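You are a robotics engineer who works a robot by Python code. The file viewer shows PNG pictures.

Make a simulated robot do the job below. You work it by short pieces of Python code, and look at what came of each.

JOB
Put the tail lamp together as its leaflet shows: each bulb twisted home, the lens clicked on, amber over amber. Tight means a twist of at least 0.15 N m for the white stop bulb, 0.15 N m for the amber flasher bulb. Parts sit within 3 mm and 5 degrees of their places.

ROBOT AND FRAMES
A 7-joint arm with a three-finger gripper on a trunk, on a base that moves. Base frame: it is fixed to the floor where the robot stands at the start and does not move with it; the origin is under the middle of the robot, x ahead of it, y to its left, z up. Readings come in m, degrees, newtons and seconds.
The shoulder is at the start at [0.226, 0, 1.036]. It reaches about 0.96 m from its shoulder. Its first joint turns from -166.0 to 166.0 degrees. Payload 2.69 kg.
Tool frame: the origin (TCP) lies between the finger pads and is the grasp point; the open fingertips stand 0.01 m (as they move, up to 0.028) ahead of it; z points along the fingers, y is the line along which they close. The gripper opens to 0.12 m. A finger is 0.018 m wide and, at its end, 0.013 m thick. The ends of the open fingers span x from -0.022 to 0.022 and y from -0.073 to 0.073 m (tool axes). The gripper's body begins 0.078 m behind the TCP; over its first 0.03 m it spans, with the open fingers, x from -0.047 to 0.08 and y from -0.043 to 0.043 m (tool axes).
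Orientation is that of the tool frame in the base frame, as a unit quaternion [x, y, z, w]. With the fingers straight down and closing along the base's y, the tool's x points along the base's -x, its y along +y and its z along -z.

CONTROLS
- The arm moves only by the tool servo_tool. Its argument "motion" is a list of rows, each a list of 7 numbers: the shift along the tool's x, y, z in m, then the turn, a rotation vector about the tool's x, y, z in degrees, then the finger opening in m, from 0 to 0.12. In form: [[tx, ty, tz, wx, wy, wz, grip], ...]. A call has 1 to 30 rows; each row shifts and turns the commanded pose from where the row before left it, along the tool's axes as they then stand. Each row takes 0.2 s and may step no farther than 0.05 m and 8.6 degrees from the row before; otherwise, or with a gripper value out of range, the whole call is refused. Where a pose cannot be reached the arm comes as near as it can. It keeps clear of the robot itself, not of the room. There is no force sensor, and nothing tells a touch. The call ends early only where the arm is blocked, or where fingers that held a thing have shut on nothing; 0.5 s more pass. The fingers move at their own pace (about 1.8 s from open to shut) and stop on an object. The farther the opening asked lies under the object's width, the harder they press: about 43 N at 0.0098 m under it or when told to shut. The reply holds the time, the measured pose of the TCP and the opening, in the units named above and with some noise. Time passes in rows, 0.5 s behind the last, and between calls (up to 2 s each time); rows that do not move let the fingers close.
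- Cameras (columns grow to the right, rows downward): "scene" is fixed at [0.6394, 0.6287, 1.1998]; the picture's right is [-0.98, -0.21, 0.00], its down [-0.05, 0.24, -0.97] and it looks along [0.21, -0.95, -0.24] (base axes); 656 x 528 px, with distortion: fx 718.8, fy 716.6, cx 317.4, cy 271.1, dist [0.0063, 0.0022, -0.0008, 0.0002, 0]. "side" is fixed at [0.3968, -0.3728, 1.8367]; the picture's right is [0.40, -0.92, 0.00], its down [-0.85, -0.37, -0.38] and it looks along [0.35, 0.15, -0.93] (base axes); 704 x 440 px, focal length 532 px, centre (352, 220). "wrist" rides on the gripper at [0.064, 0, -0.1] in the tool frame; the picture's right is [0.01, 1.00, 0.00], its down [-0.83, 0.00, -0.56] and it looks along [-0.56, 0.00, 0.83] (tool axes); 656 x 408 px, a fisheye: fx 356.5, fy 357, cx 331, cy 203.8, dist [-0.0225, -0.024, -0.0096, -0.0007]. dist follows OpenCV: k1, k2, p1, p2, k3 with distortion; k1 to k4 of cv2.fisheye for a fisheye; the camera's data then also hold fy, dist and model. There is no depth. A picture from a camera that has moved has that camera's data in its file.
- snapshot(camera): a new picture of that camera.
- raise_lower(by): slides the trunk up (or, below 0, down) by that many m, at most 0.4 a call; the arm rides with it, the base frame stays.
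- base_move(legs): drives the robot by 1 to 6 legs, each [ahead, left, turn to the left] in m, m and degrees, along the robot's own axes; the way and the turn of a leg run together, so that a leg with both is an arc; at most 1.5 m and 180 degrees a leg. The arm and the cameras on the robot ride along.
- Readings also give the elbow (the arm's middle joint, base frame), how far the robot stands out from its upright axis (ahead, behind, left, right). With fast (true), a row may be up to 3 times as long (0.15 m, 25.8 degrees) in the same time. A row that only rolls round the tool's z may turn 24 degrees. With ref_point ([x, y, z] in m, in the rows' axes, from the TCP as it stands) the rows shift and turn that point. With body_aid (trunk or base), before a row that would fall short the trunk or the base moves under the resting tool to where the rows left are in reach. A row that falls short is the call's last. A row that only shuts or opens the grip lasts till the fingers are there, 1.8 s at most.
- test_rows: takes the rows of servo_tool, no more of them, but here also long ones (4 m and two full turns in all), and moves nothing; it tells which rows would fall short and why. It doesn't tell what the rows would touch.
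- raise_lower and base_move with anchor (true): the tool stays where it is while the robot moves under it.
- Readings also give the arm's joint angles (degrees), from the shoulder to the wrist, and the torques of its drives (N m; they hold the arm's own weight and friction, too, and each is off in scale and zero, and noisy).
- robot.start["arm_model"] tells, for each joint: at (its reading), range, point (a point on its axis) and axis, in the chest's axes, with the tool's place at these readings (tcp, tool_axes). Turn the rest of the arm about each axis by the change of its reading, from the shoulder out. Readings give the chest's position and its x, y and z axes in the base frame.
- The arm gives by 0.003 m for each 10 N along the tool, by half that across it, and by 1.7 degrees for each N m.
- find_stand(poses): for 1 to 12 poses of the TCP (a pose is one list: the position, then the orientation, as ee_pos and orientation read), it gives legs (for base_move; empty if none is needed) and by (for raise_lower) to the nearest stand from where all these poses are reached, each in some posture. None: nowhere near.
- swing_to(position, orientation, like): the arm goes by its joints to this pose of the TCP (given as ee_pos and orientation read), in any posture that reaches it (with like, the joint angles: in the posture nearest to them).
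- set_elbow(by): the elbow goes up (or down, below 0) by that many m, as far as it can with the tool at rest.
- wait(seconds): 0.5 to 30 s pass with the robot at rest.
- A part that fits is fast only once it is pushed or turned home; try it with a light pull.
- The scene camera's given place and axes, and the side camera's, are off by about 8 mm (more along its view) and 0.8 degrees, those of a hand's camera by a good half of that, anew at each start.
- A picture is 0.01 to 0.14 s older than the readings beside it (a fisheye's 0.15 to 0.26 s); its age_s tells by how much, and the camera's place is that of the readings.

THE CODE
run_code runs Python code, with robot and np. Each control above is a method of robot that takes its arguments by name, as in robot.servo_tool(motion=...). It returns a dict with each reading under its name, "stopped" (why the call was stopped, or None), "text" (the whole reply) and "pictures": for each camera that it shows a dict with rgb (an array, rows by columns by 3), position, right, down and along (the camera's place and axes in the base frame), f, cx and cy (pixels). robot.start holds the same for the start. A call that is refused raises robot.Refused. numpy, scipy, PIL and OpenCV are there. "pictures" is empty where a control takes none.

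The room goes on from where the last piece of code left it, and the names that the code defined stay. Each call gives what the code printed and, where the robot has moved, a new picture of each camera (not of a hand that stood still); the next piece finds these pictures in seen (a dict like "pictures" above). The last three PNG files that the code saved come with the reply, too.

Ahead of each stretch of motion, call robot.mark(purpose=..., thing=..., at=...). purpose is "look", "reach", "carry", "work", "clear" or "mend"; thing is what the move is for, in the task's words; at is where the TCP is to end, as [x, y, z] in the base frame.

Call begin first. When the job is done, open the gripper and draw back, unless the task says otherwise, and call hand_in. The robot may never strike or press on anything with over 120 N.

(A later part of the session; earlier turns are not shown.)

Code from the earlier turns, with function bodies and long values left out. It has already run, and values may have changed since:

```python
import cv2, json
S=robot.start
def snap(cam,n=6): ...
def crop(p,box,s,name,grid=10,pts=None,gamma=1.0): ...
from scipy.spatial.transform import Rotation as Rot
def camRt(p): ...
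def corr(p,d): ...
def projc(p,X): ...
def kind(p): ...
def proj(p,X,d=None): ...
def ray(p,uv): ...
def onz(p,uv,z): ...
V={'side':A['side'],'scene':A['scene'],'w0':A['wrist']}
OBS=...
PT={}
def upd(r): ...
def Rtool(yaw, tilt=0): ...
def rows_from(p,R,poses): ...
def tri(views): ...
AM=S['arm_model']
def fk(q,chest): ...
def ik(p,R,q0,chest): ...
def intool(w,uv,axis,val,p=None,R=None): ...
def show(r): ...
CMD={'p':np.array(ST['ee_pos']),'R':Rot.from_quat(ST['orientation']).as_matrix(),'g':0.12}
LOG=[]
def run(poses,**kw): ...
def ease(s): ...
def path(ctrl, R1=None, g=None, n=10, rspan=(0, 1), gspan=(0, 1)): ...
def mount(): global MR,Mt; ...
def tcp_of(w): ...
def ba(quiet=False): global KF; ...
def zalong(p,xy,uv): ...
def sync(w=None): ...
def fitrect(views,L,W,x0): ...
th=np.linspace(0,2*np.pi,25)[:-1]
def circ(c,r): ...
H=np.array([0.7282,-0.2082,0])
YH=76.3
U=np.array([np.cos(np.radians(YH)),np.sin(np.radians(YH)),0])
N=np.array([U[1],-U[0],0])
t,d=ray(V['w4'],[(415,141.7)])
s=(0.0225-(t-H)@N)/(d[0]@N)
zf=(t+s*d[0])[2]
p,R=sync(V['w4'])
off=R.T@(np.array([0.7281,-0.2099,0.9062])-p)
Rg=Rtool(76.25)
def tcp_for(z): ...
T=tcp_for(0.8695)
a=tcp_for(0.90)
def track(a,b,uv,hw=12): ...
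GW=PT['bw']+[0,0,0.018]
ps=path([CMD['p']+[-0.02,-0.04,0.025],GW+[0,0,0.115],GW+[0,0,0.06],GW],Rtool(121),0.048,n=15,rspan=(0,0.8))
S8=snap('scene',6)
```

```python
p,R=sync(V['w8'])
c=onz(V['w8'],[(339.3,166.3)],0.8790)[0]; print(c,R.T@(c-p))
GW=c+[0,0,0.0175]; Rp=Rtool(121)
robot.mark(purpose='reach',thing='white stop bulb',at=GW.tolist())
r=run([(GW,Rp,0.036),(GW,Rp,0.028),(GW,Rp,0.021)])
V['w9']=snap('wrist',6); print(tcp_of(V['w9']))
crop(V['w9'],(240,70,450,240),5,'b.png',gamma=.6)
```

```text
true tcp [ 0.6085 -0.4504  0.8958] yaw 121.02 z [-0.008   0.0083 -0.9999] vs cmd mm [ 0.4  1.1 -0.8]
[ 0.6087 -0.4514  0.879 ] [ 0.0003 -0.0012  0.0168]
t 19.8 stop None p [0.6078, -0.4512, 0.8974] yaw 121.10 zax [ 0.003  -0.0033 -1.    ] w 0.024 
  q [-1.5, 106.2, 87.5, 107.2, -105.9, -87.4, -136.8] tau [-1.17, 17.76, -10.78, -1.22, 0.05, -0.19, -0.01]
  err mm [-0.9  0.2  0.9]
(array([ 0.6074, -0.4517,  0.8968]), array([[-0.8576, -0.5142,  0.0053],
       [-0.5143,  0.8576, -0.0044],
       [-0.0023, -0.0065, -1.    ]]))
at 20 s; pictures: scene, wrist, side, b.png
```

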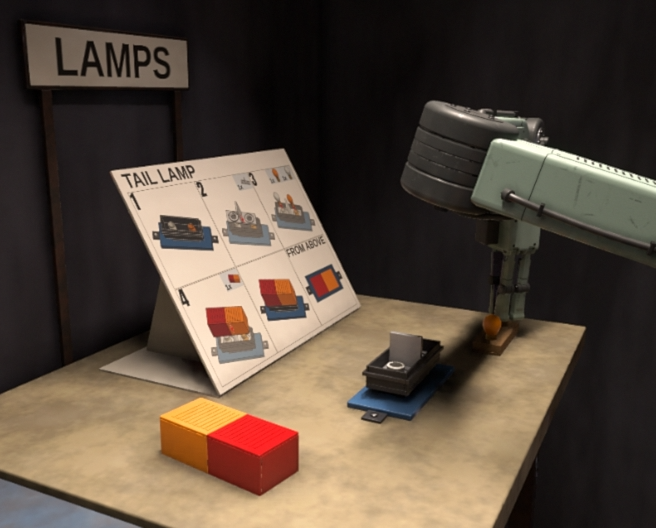

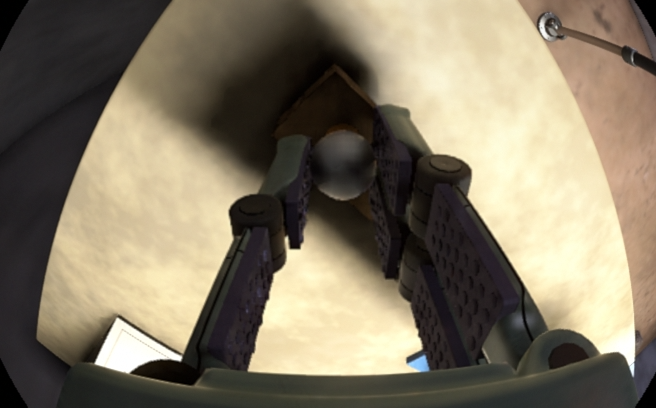

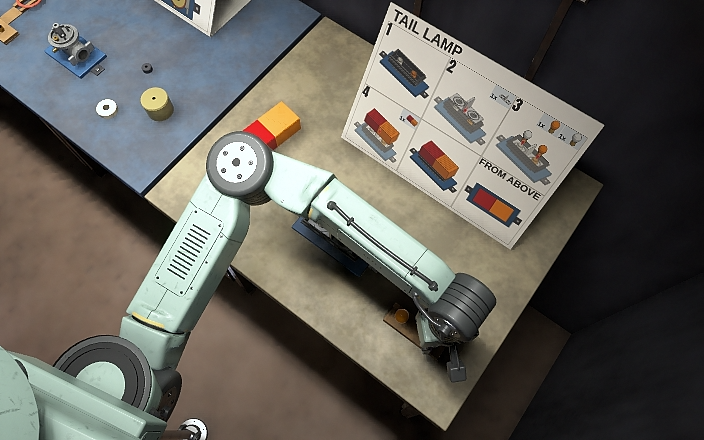

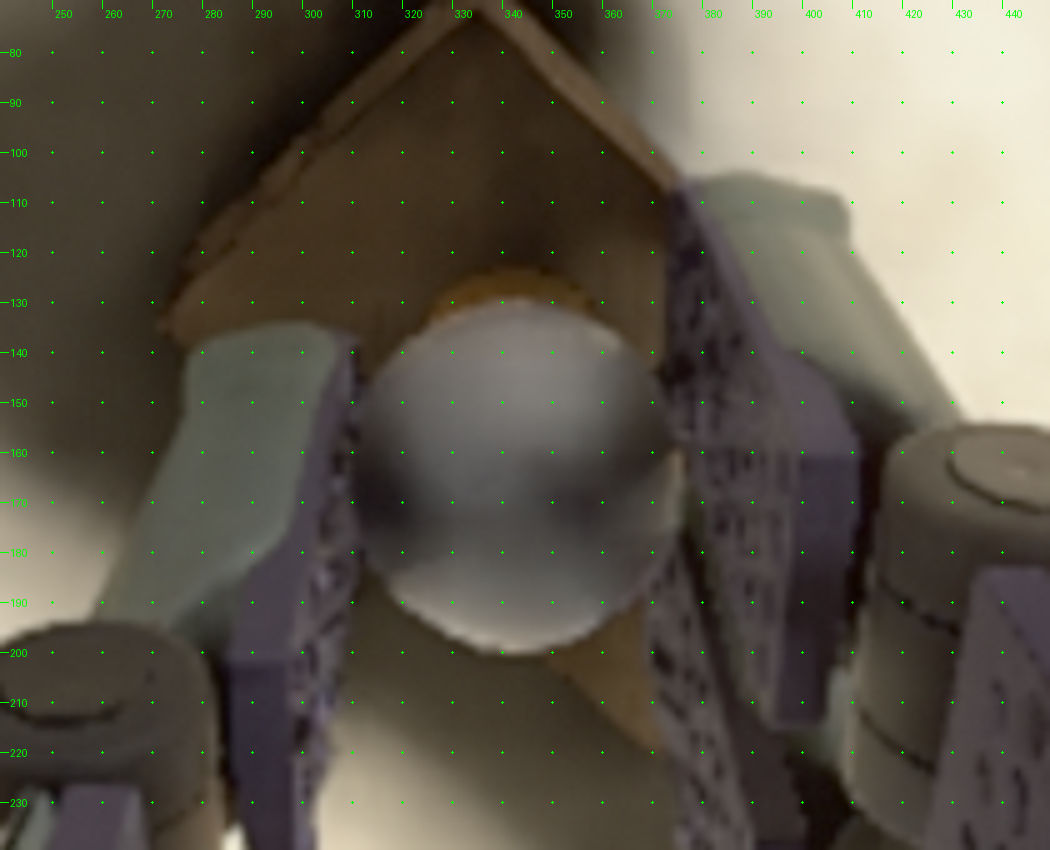

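```python
W=np.array([*PT['sw'][:2],0.943])
ps=path([GW+[0,0,0.06],GW+[0,0,0.14],W+[0,0,0.10],W+[0,0,0.075],W],Rtool(166.3),0.021,n=20,rspan=(0.2,0.85))
for q,_,_ in ps: print(q,'bottom %.3f'%(q[2]-.055),'to amber %.3f'%np.linalg.norm((q-PT['ba'])[:2]),'fin %.3f'%((q-H)@U))
print(robot.test_rows(motion=rows_from(CMD['p'],CMD['R'],ps))['text'])
robot.mark(purpose='carry',thing='white stop bulb',at=[W[0],W[1],0.92])
r=run(ps)
V['w10']=snap('wrist',6); print(tcp_of(V['w10'])); S10=snap('scene',8)
p,R=tcp_of(V['w10'])
ax=np.array([p+R@[0,0,z] for z in (0.018,0.04,0.054)])
crop(V['w10'],(260,70,430,220),6,'a.png',gamma=.6,pts=proj(V['w10'],np.r_[circ(PT['sw'],.0105),ax]))
crop(S10,(360,300,430,385),12,'b.png',gamma=.7,pts=proj(S10,np.r_[circ(PT['sw'],.0105),ax]))
```

```text
[ 0.6087 -0.4514  0.8984] bottom 0.843 to amber 0.069 fin -0.265
[ 0.6087 -0.4514  0.9039] bottom 0.849 to amber 0.069 fin -0.265
[ 0.6089 -0.451   0.9133] bottom 0.858 to amber 0.069 fin -0.264
[ 0.6097 -0.4494  0.9262] bottom 0.871 to amber 0.067 fin -0.262
[ 0.6119 -0.4446  0.9421] bottom 0.887 to amber 0.062 fin -0.257
[ 0.6167 -0.4342  0.9598] bottom 0.905 to amber 0.051 fin -0.246
[ 0.6251 -0.4159  0.9777] bottom 0.923 to amber 0.032 fin -0.226
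[ 0.6377 -0.3888  0.9941] bottom 0.939 to amber 0.015 fin -0.197
[ 0.6539 -0.3537  1.0073] bottom 0.952 to amber 0.042 fin -0.159
[ 0.6723 -0.3141  1.0158] bottom 0.961 to amber 0.085 fin -0.116
[ 0.6906 -0.2745  1.0191] bottom 0.964 to amber 0.128 fin -0.073
[ 0.7068 -0.2394  1.0172] bottom 0.962 to amber 0.166 fin -0.035
[ 0.7194 -0.2122  1.0105] bottom 0.955 to amber 0.196 fin -0.006
[ 0.7278 -0.194   1.0002] bottom 0.945 to amber 0.216 fin 0.014
[ 0.7326 -0.1836  0.9876] bottom 0.933 to amber 0.228 fin 0.025
[ 0.7348 -0.1788  0.9744] bottom 0.919 to amber 0.233 fin 0.030
[ 0.7356 -0.1772  0.962 ] bottom 0.907 to amber 0.235 fin 0.032
[ 0.7358 -0.1768  0.9519] bottom 0.897 to amber 0.235 fin 0.032
[ 0.7358 -0.1767  0.9453] bottom 0.890 to amber 0.235 fin 0.032
[ 0.7358 -0.1767  0.943 ] bottom 0.888 to amber 0.235 fin 0.032
every row is in reach
t 24.1 stop None p [0.7341, -0.1777, 0.9402] yaw 166.35 zax [-0.0028  0.0003 -1.    ] w 0.024 
  q [-45.7, 106.2, 78.2, 115.1, -109.8, -93.6, -148.0] tau [-1.12, 15.62, -10.38, -1.47, 0.17, -0.14, -0.04]
  err mm [-1.7 -1.  -2.8]
(array([ 0.7346, -0.1769,  0.9403]), array([[-0.238 , -0.9713, -0.0007],
       [-0.9713,  0.238 ,  0.0017],
       [-0.0015,  0.0011, -1.    ]]))
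at 24 s; pictures: scene, wrist, side, a.png, b.png
```

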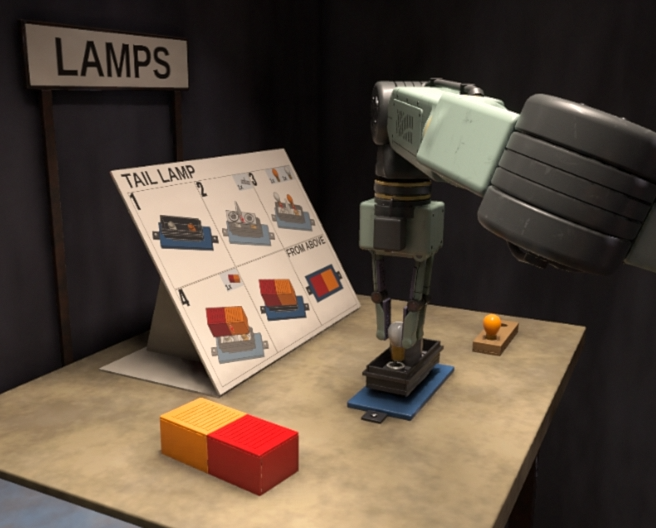

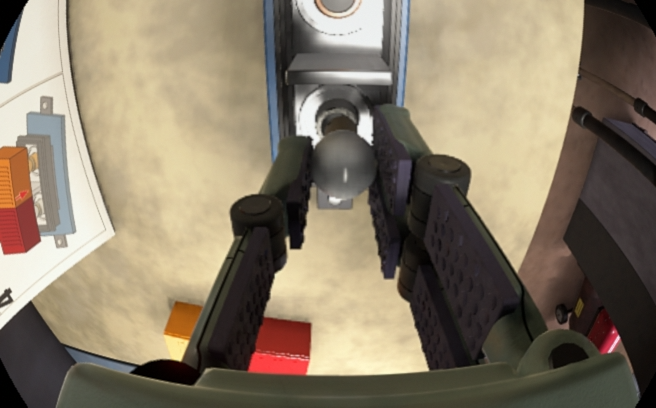

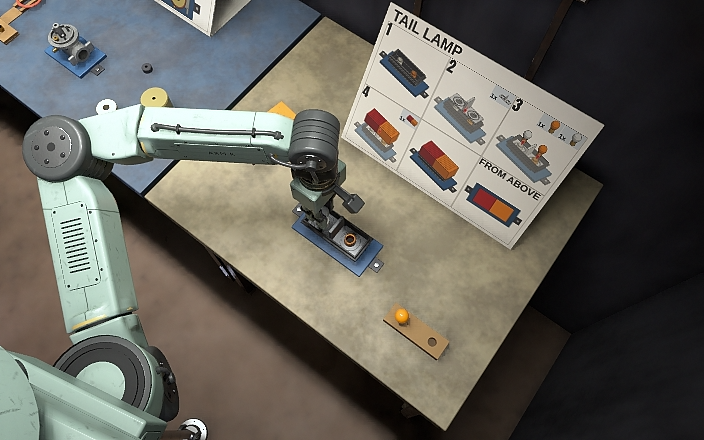

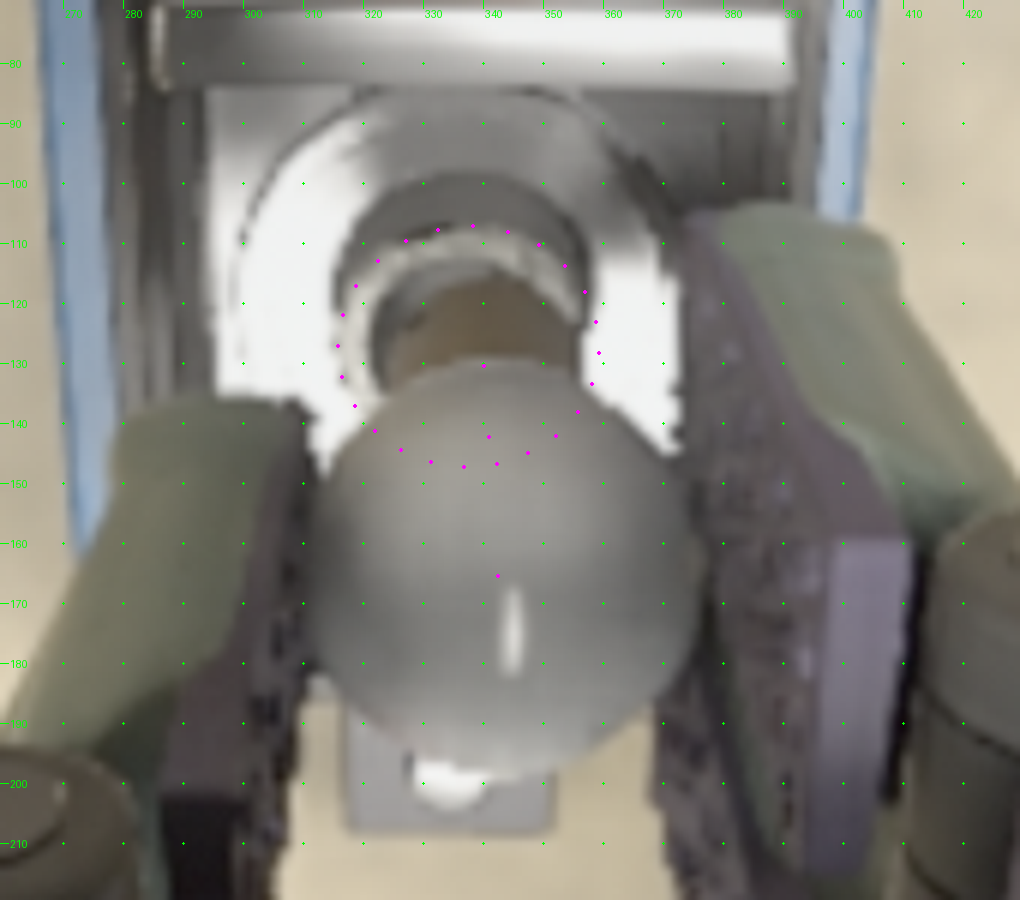

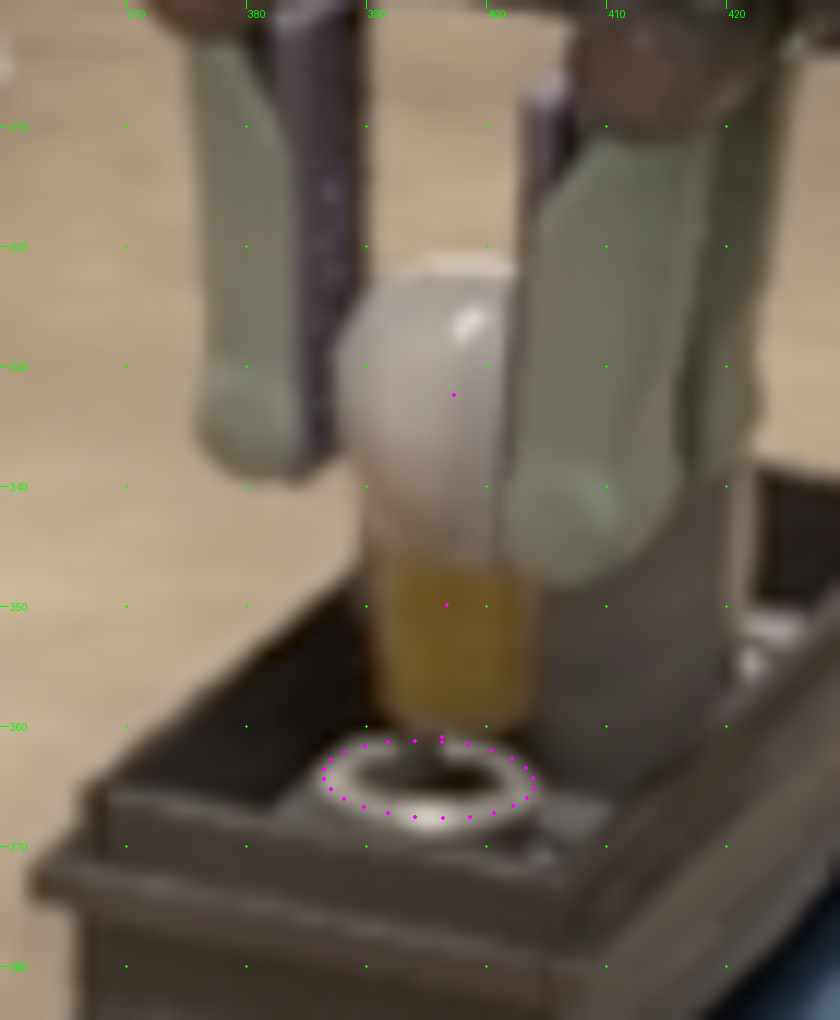

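```python
def tcirc(p,R,c,r): return p+(np.array(c)+r*np.c_[np.cos(th),np.sin(th),0*th])@R.T
ob=np.array([0.0002,0.0006,0.0512])
pts=np.r_[circ(PT['sw'],.008),tcirc(p,R,ob,.0075),tcirc(p,R,[ob[0],ob[1],.035],.0075)]
crop(V['w10'],(305,90,375,150),14,'a.png',gamma=.8,pts=proj(V['w10'],pts))
crop(S10,(378,338,416,376),24,'b.png',gamma=.7,pts=proj(S10,pts))
```

```text
at 24 s; pictures: a.png, b.png
```

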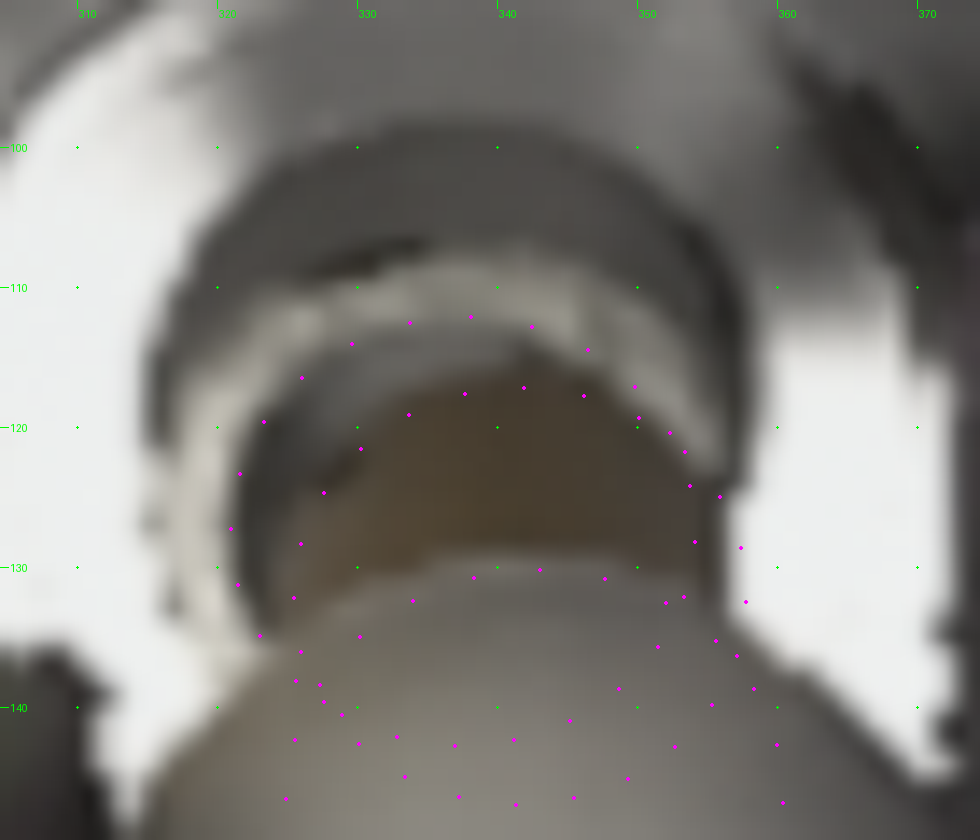

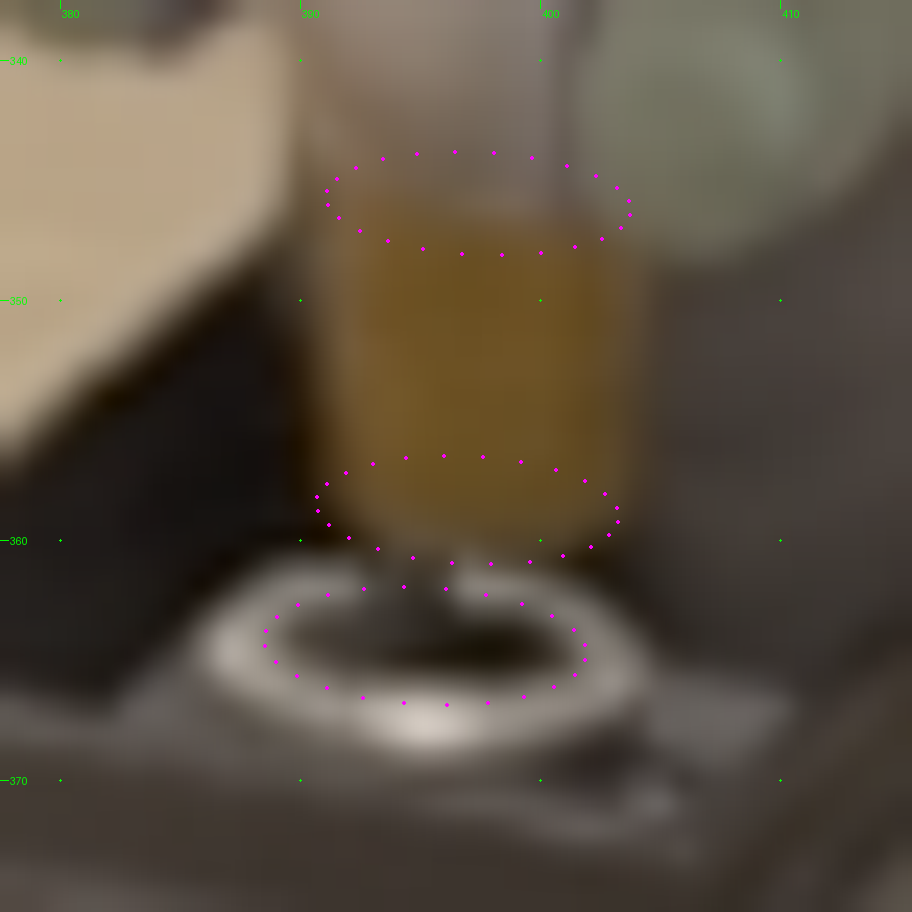

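```python
p,R=sync(V['w10']); ob=np.array([0.0006,0.0004,0.0]); Ri=Rtool(166.3)
def at(z,Rx,c='sw'): return np.array([*PT[c][:2],z])-Rx@ob
robot.mark(purpose='carry',thing='white stop bulb',at=at(0.920,Ri).tolist())
r=run([(at(z,Ri),Ri,0.021) for z in (0.9385,0.9365,0.934,0.931,0.928,0.925,0.922,0.920)])
V['w11']=snap('wrist',6); print(tcp_of(V['w11'])); S11=snap('scene',8)
print(track(V['w10'],V['w11'],[(343,130),(343,180)]))
crop(V['w11'],(260,70,430,220),6,'a.png',gamma=.6,pts=proj(V['w11'],np.r_[circ(PT['sw'],.0105)]))
crop(S11,(360,300,430,385),12,'b.png',gamma=.7)
```

```text
true tcp [ 0.7346 -0.1769  0.9403] yaw 166.23 z [-0.0007  0.0017 -1.    ] vs cmd mm [-1.2 -0.2 -2.7]
t 26.3 stop None p [0.7356, -0.1761, 0.9205] yaw 166.19 zax [ 0.0006 -0.0072 -1.    ] w 0.024 
  q [-46.1, 105.1, 80.5, 116.2, -107.9, -91.2, -148.0] tau [-1.34, 15.74, -10.66, -1.22, 0.01, -0.38, -0.03]
  err mm [-0.7  0.2  0.5]
(array([ 0.7373, -0.1766,  0.9205]), array([[-0.2377, -0.9713,  0.0014],
       [-0.9713,  0.2377, -0.0073],
       [ 0.0067, -0.0031, -1.    ]]))
[[-0.91 12.96  0.87]
 [-0.18 -0.54  0.97]]
at 26 s; pictures: scene, wrist, side, a.png, b.png
```

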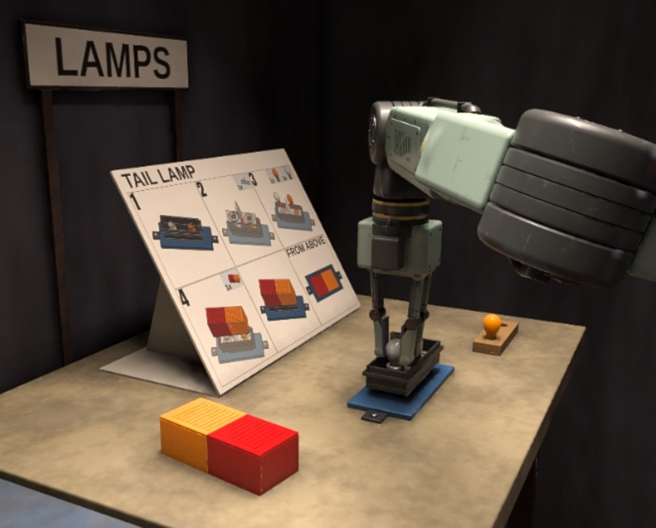

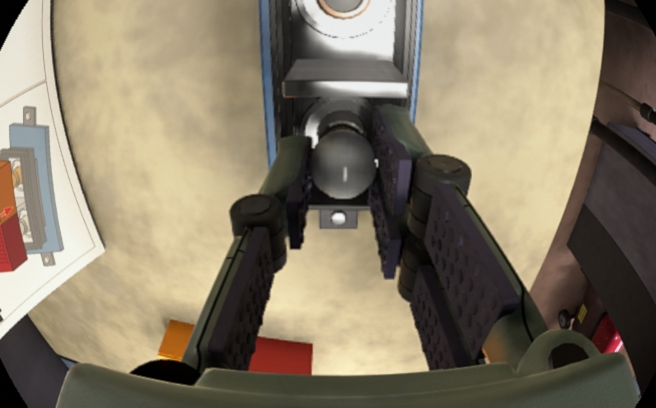

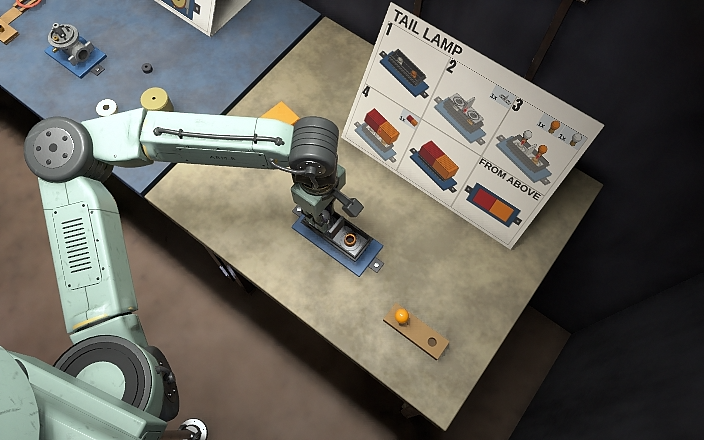

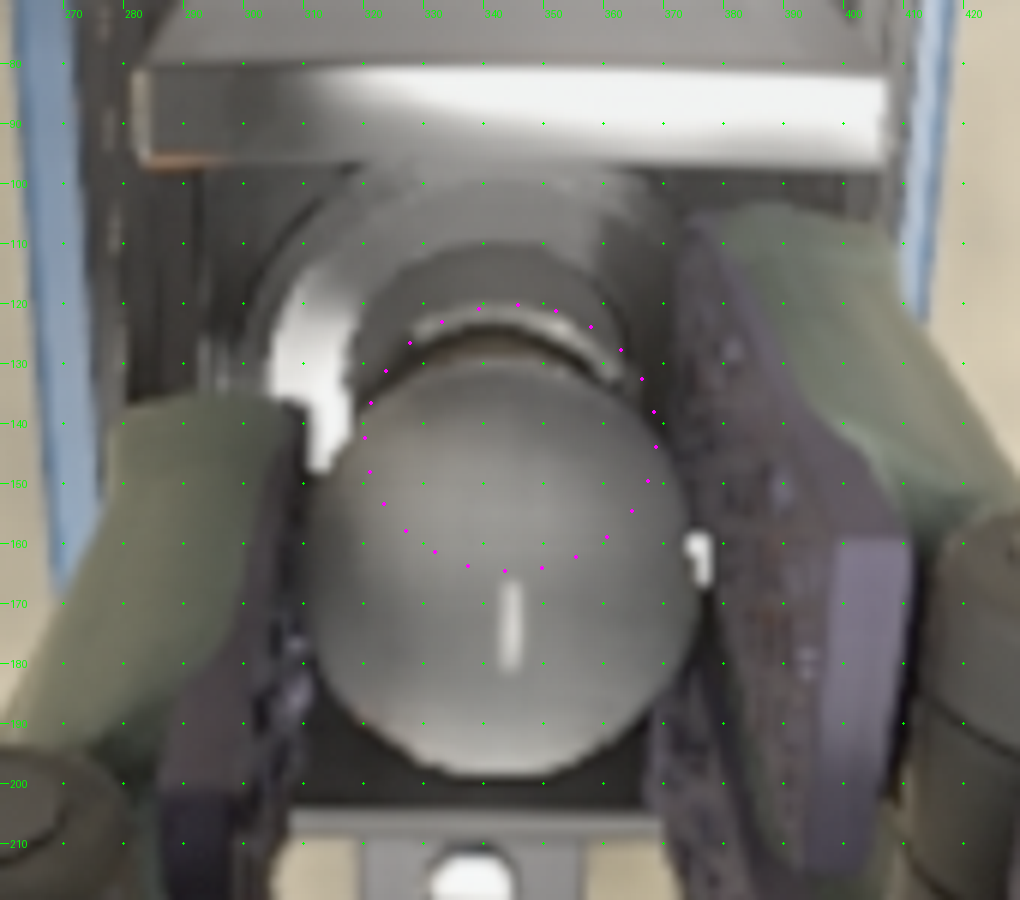

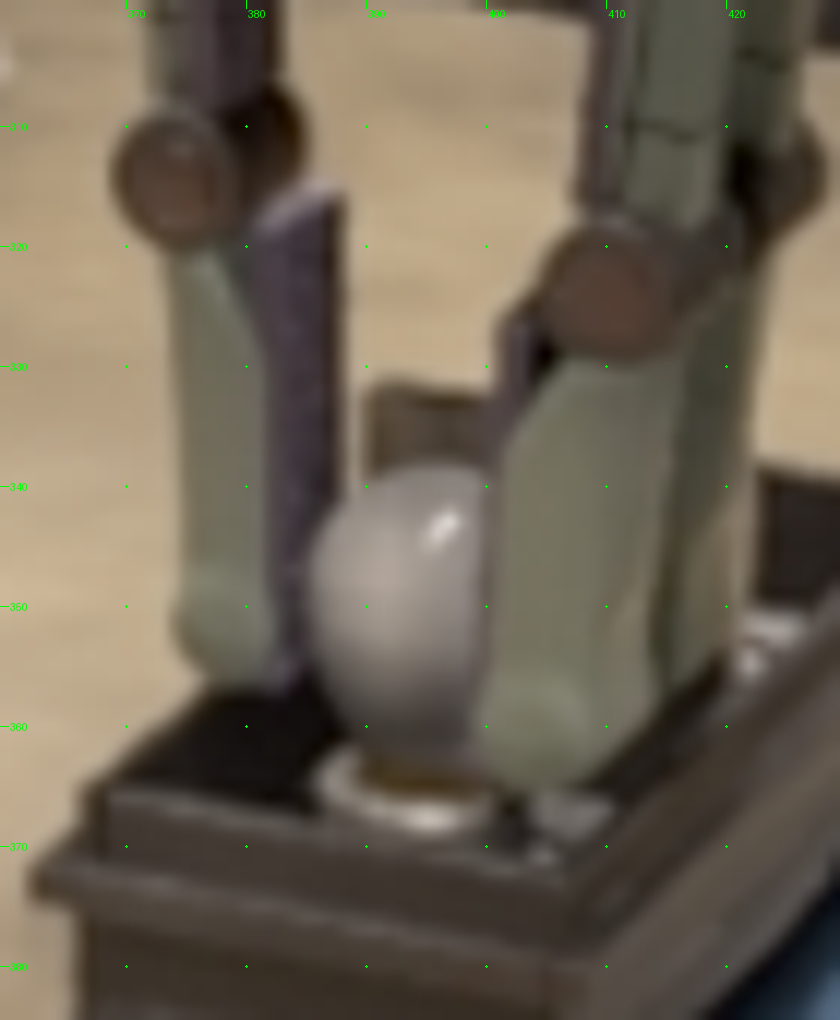

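```python
def twist(y0,y1,z0,z1,g,c,n):
    out=[]
    for i in range(1,n+1):
        Rx=Rtool(y0+(y1-y0)*i/n); out.append((at(z0+(z1-z0)*i/n,Rx,c),Rx,g))
    return out
robot.mark(purpose='work',thing='white stop bulb',at=at(0.918,Ri).tolist())
r=run([(at(0.918,Ri),Ri,0.021)]+twist(166.3,131.3,.918,.918,.021,'sw',5))
V['w12']=snap('wrist',4); print(tcp_of(V['w12'])); S12=snap('scene',4)
crop(V['w12'],(260,70,430,220),6,'a.png',gamma=.6,pts=proj(V['w12'],np.r_[circ(PT['sw'],.0105)]))
print([l[1]['joint torques'][6] for l in LOG])
```

```text
t 27.8 stop None p [0.736, -0.1763, 0.9201] yaw 131.48 zax [-0.0009 -0.0089 -1.    ] w 0.024 
  q [-45.3, 101.0, 78.2, 116.3, -105.2, -94.9, -114.3] tau [-1.54, 16.16, -10.44, -1.39, 0.2, -1.17, -0.07]
  err mm [-0.5  0.3  2.1]
(array([ 0.7368, -0.1774,  0.9203]), array([[-0.751 , -0.6603,  0.0019],
       [-0.6603,  0.751 , -0.0108],
       [ 0.0057, -0.0093, -0.9999]]))
[-0.07, -0.03, 0.01, -0.05, -0.09, -0.06, 0.01, -0.01, -0.04, -0.03, -0.07]
at 28 s; pictures: scene, wrist, side, a.png
```

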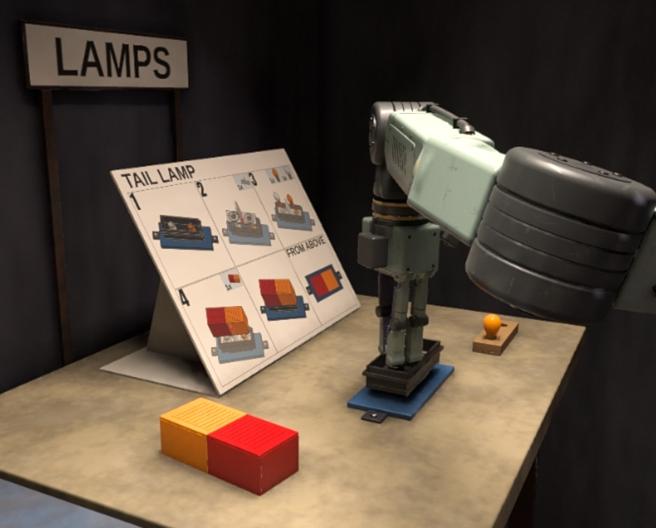

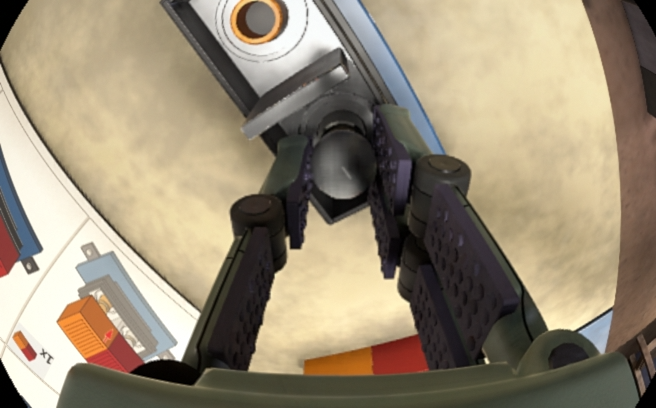

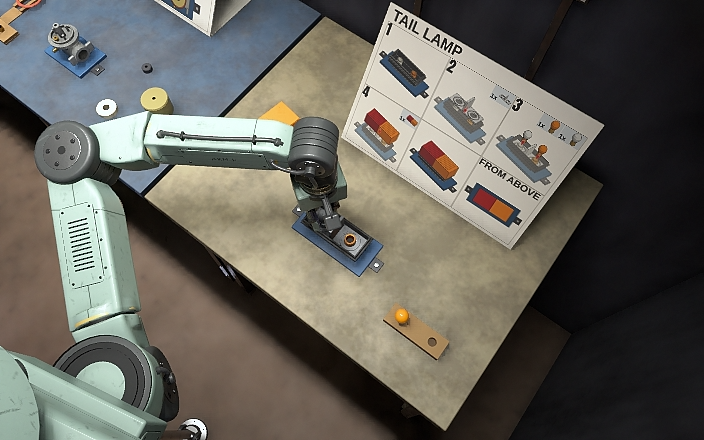

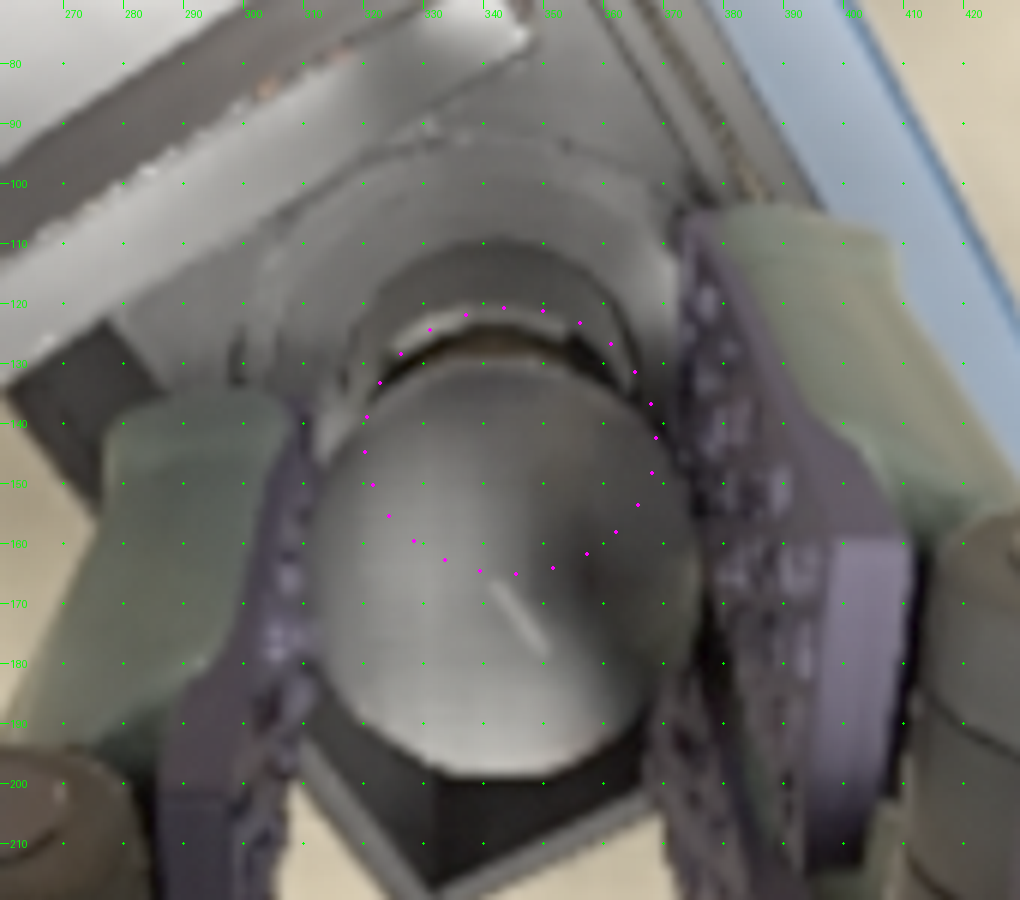

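```python
def frames(q):
    R=np.eye(3);t=np.zeros(3);ax=[];pt=[];Ts=[]
    for i in range(7):
        a=np.array(AM['axis'][i]);a/=np.linalg.norm(a);p=np.array(AM['point'][i]); pt.append(R@p+t); ax.append(R@a)
        Ri=Rot.from_rotvec(a*np.radians(q[i]-AM['at'][i])).as_matrix(); t=t+R@(p-Ri@p); R=R@Ri; Ts.append((R,t))
    return np.array(ax),np.array(pt),R@np.array(AM['tcp'])+t,Ts
def greg(q):
    ax,pt,tcp,Ts=frames(q); cols=[]
    for P_,n in ((pt[3],3),(pt[5],5),(tcp,7)):
        cols.append([np.cross(ax[i],P_-pt[i])[2] if i<n else 0 for i in range(7)])
    return np.c_[np.array(cols).T,np.eye(7)]
FREE=[S]+[LOG[i][1] for i in (0,2,5,6,8)]
def fitg():
    global GP
    Xg=np.vstack([greg(r['joint angles']) for r in FREE]); y=np.concatenate([r['joint torques'] for r in FREE])
    GP=np.linalg.lstsq(np.vstack([Xg,np.eye(10)[2]*.1]),np.r_[y,0],rcond=None)[0]; print(GP,(y-Xg@GP).reshape(-1,7).std(0))
fitg()
def force(r):
    q=r['joint angles']; dt=np.array(r['joint torques'])-greg(q)@GP; ax,pt,tcp,_=frames(q); c=tcp-[0,0,.03]
    J=np.cross(ax,c-pt); w=1/np.array([.25,.35,.3,.3,.07,.07,.04])
    F=np.linalg.lstsq(J*w[:,None],dt*w,rcond=None)[0]; return F.round(1),dt.round(2)
for i,(c_,r_) in enumerate(LOG): print(i,*force(r_),((np.array(r_['ee_pos'])-c_['p'])*1000).round(1),r_['trunk travel left (down, up)'],r_['chest position'])
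```

```text
[13.8113 28.6264 -0.0552 -1.0117  4.9258  0.2524  1.622   0.1501 -0.1984 -0.0333] [0.2286 0.18   0.1846 0.1846 0.0619 0.0474 0.032 ]
0 [ 0.3 -0.2 -0.1] [ 0.12  0.08  0.13 -0.16  0.09  0.04 -0.04] [-0.7  1.4 -0.5] [-0.613, 0.0] [0.2264, -0.0697, 1.0362]
1 [-0.   0.1 -0.2] [-0.04  0.02  0.25 -0.13 -0.02 -0.02  0.  ] [0.7 0.5 1.2] [-0.613, 0.0] [0.2264, -0.0697, 1.0363]
2 [0.1 0.1 0.4] [-0.16  0.28 -0.11  0.09  0.02 -0.    0.04] [-0.4 -0.9  2. ] [-0.613, 0.0] [0.2259, -0.069, 1.0368]
3 [-0.2  0.2  0.7] [-0.04  0.94  0.07  0.29 -0.04 -0.04 -0.02] [ 0.5 -1.   1.5] [-0.613, 0.0] [0.2259, -0.0689, 1.0365]
4 [  0.7  -0.7 -10.4] [-0.11 -2.16  3.62  0.71  0.12  0.26 -0.06] [ 0.2 -0.9  5.3] [-0.613, 0.0] [0.2243, -0.0694, 1.0374]
5 [-0.   0.  -0.9] [ 0.38 -0.3   0.31 -0.02  0.02 -0.05 -0.03] [ 0.3 -0.8  1.9] [-0.613, 0.0] [0.2267, -0.0696, 1.0373]
6 [-0.  -0.   0.5] [-0.33 -0.13 -0.27 -0.27 -0.04  0.03  0.04] [ 0.2  1.4 -1.4] [-0.613, 0.0] [0.2268, -0.0696, 1.0376]
7 [-0.2  0.2  0.2] [-0.16  0.32  0.12  0.07 -0.1   0.01  0.02] [-0.9  0.2  0.9] [-0.613, 0.0] [0.2267, -0.0696, 1.0376]
8 [ 0.1 -0.1 -0.2] [-0.11 -0.   -0.07  0.3   0.02  0.06 -0.01] [-1.7 -1.  -2.8] [-0.613, 0.0] [0.2267, -0.0696, 1.0375]
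9 [-0.7  0.5  1. ] [-0.33  0.07 -0.28  0.26 -0.14 -0.18  0.  ] [-0.7  0.2  0.5] [-0.613, 0.0] [0.2268, -0.0697, 1.0376]
10 [-0.9  3.2  1.6] [-0.53  0.28  0.04 -0.43  0.05 -0.97 -0.04] [-0.5  0.3  2.1] [-0.613, 0.0] [0.2255, -0.0688, 1.0371]
at 28 s; pictures: none, as the robot has not moved
```

```python
Rx=Rtool(131.3); PT['sw']=PT['sw']+[0,-0.0003,0]
robot.mark(purpose='work',thing='white stop bulb',at=at(0.915,Rx).tolist())
r=run([(at(0.9165,Rx),Rx,0.021),(at(0.915,Rx),Rx,0.021)]); print(*force(r))
V['w13']=snap('wrist',4); print(tcp_of(V['w13'])[0])
crop(V['w13'],(260,70,430,220),6,'a.png',gamma=.6,pts=proj(V['w13'],np.r_[circ(PT['sw'],.0105)]))
```

```text
t 28.3 stop None p [0.736, -0.1764, 0.9201] yaw 131.48 zax [ 0.0017 -0.0101 -0.9999] w 0.024 
  q [-45.2, 100.9, 78.3, 116.2, -105.1, -95.0, -114.3] tau [-1.11, 14.28, -7.24, -0.33, 0.21, -0.26, -0.06]
  err mm [-0.5  0.5  5.1]
[ 0.2  0.2 -8.6] [-0.1  -1.63  3.25  0.6   0.06 -0.06 -0.03]
[ 0.7368 -0.1775  0.9203]
at 28 s; pictures: scene, wrist, side, a.png
```

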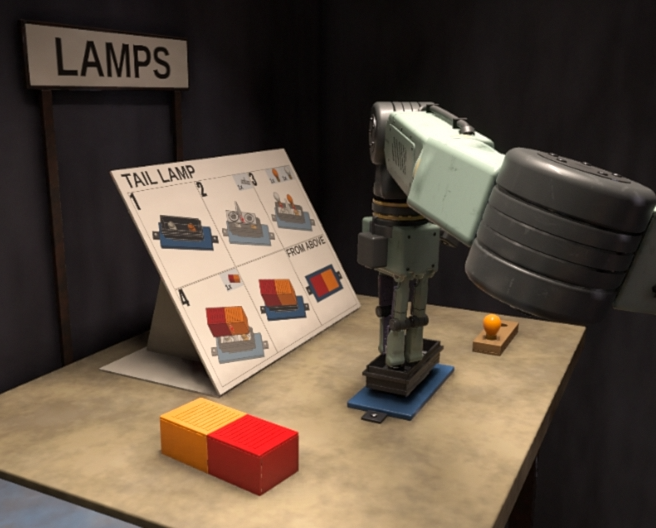

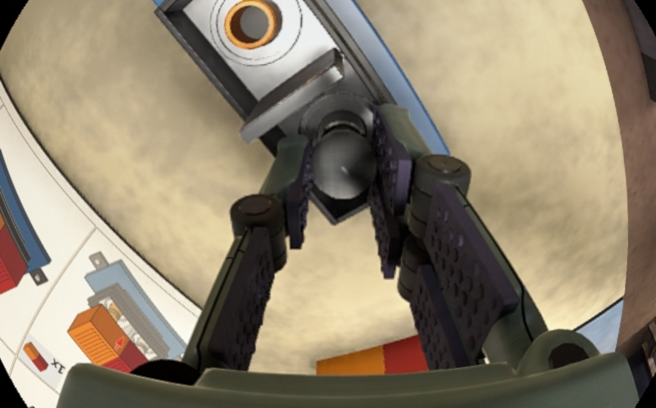

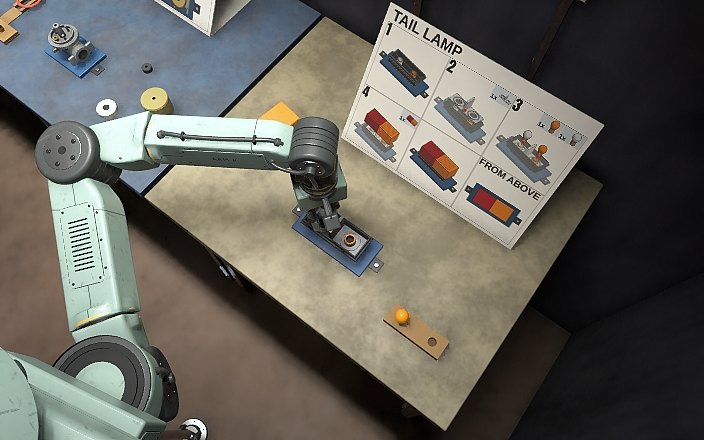

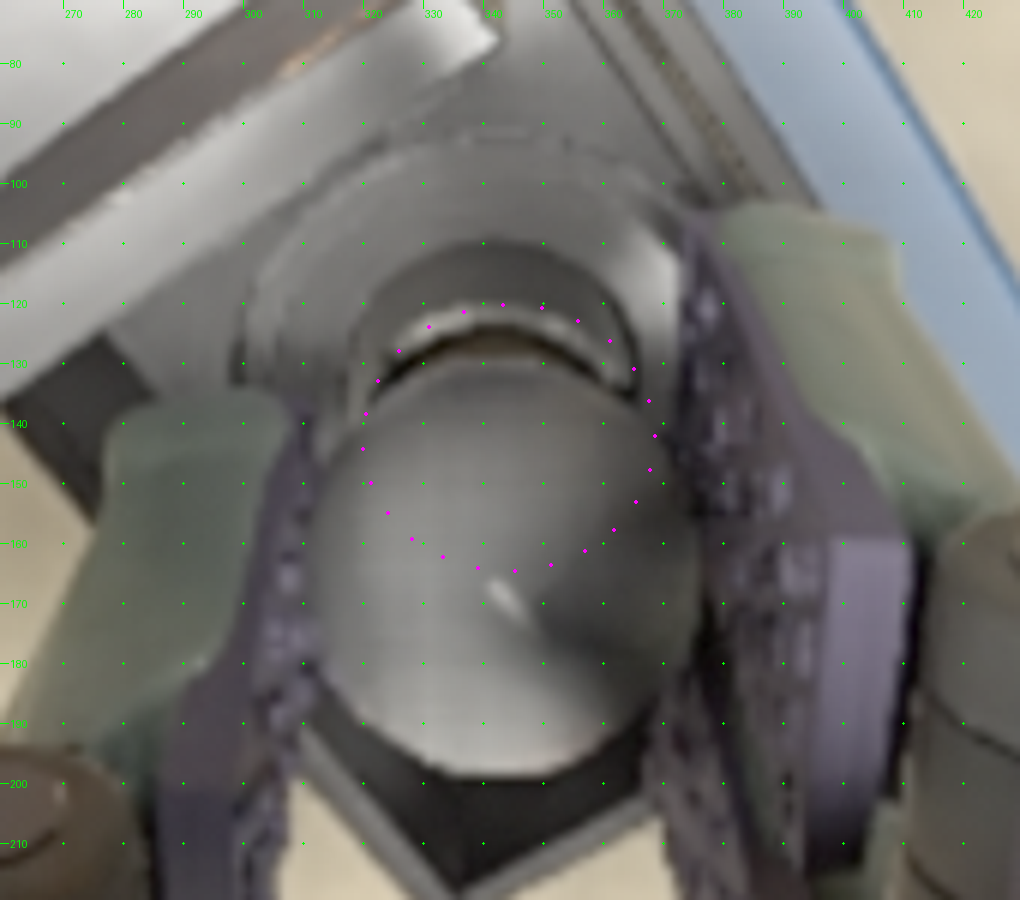

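```python
robot.mark(purpose='work',thing='white stop bulb',at=at(0.915,Rx).tolist())
y=131.3
for k in range(3):
    r=run(twist(y,y-25,.9152,.9152,.021,'sw',4)); y-=25; F,dt=force(r); print('   ==>',y,F,dt)
    if dt[6]>0.11 or np.abs(F[:2]).max()>10 or r['stopped']: break
V['w14']=snap('wrist',4); print(tcp_of(V['w14'])[0])
crop(V['w14'],(230,70,450,230),5,'a.png',gamma=.6,grid=0)
```

```text
t 29.5 stop None p [0.7353, -0.1769, 0.9198] yaw 106.68 zax [ 0.0051 -0.0073 -1.    ] w 0.024 
  q [-44.7, 98.9, 77.1, 116.4, -103.7, -96.9, -90.2] tau [-0.66, 14.43, -8.03, -0.01, 0.11, -0.33, -0.02]
  err mm [-1.2  0.4  4.6]
   ==> 106.30000000000001 [-0.3  0.2 -6.8] [ 0.35 -1.56  2.46  0.67 -0.04 -0.13  0.01]
t 30.6 stop None p [0.7369, -0.1784, 0.9188] yaw 81.51 zax [ 0.0052 -0.0104 -0.9999] w 0.0235 
  q [-44.3, 97.0, 76.1, 116.5, -102.5, -98.6, -65.6] tau [-0.66, 15.19, -9.51, 0.11, 0.18, -0.37, 0.05]
  err mm [ 0.6 -0.9  3.6]
   ==> 81.30000000000001 [-0.2  0.4 -3. ] [ 0.35 -0.89  0.98  0.54  0.03 -0.17  0.08]
t 31.7 stop None p [0.7352, -0.1776, 0.9167] yaw 56.64 zax [ 0.0021 -0.0069 -1.    ] w 0.024 
  q [-44.3, 97.9, 76.7, 116.4, -103.1, -97.9, -40.6] tau [-0.71, 15.63, -9.58, 0.12, 0.1, -0.5, 0.08]
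  err mm [-0.9  0.1  1.5]
   ==> 56.30000000000001 [-0.6  0.8 -2.2] [ 0.3  -0.42  0.92  0.66 -0.05 -0.3   0.11]
[ 0.7349 -0.1784  0.9168]
at 32 s; pictures: scene, wrist, side, a.png
```

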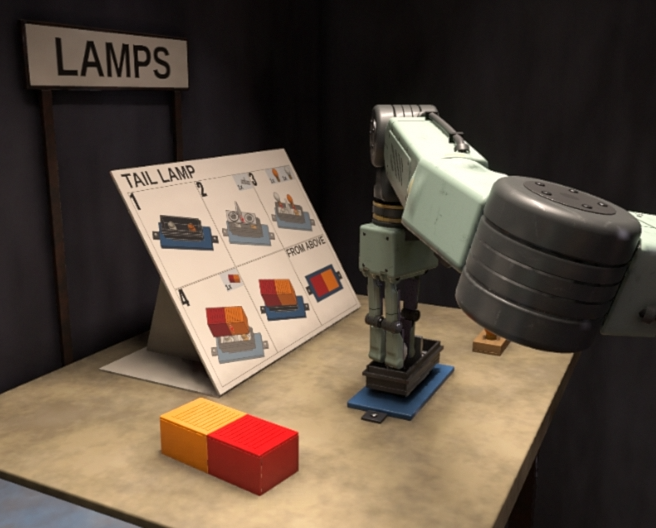

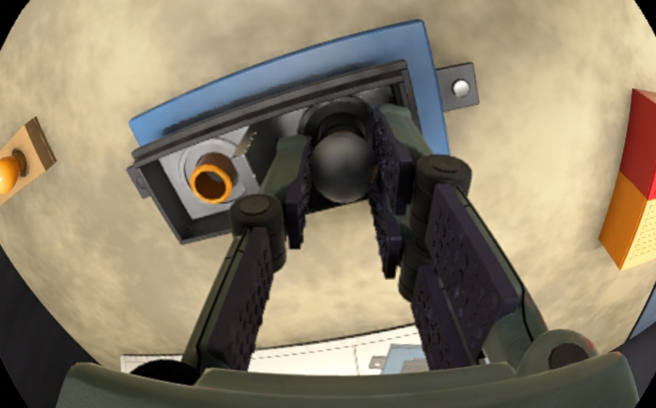

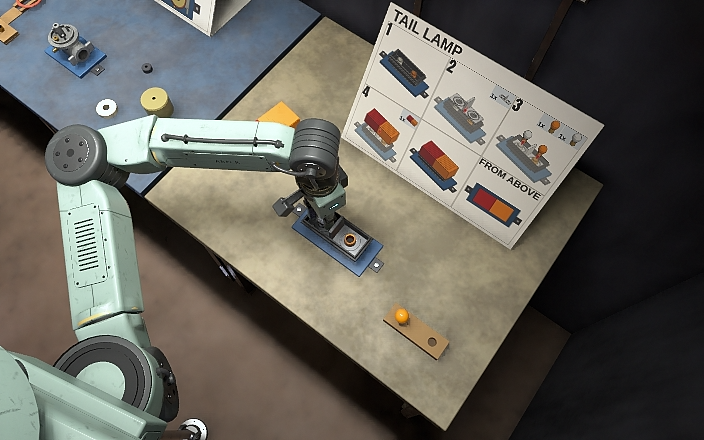

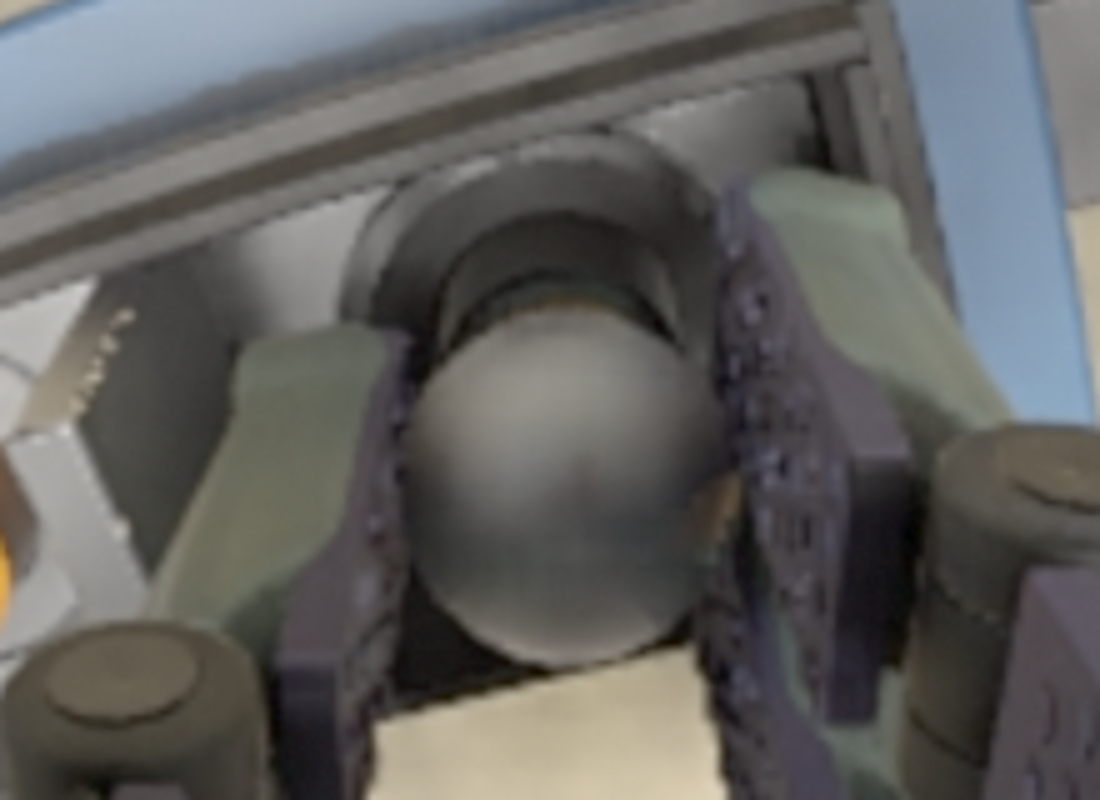

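```python
Rx=Rtool(y)
robot.mark(purpose='work',thing='white stop bulb',at=at(0.9158,Rx).tolist())
ps=[(at(0.9155,Rx),Rx,0.016)]*2+twist(y,y-12,.9155,.9155,.016,'sw',4)
r=run(ps+[ps[-1]]); y-=12; F,dt=force(r); print('   ==>',y,F,dt)
V['w15']=snap('wrist',4); print(tcp_of(V['w15']))
crop(V['w15'],(230,70,450,230),5,'a.png',gamma=.6,grid=0)
for k in ('w11','w12','w13','w14','w15'):
    R=tcp_of(V[k])[1]; print(k,np.degrees(np.arctan2(R[1,1],R[0,1])))
```

```text
t 33.5 stop None p [0.735, -0.1774, 0.9166] yaw 45.08 zax [-0.0023 -0.0055 -1.    ] w 0.0236 
  q [-44.1, 97.1, 76.3, 116.2, -102.9, -98.7, -29.1] tau [-0.92, 16.55, -11.11, -1.82, 0.92, -0.25, 0.24]
  err mm [-0.9  0.4  1.1]
   ==> 44.30000000000001 [2.8 0.7 1.2] [ 0.09  0.42 -0.59 -1.39  0.77 -0.05  0.27]
(array([ 0.7354, -0.1772,  0.9155]), array([[-0.7068,  0.7074, -0.0037],
       [ 0.7075,  0.7067, -0.0071],
       [-0.0024, -0.0076, -1.    ]]))
w11 166.25124004318522
w12 131.32343551555925
w13 131.2857695771227
w14 56.54984452981344
w15 44.970536476344755
at 33 s; pictures: scene, wrist, side, a.png
```

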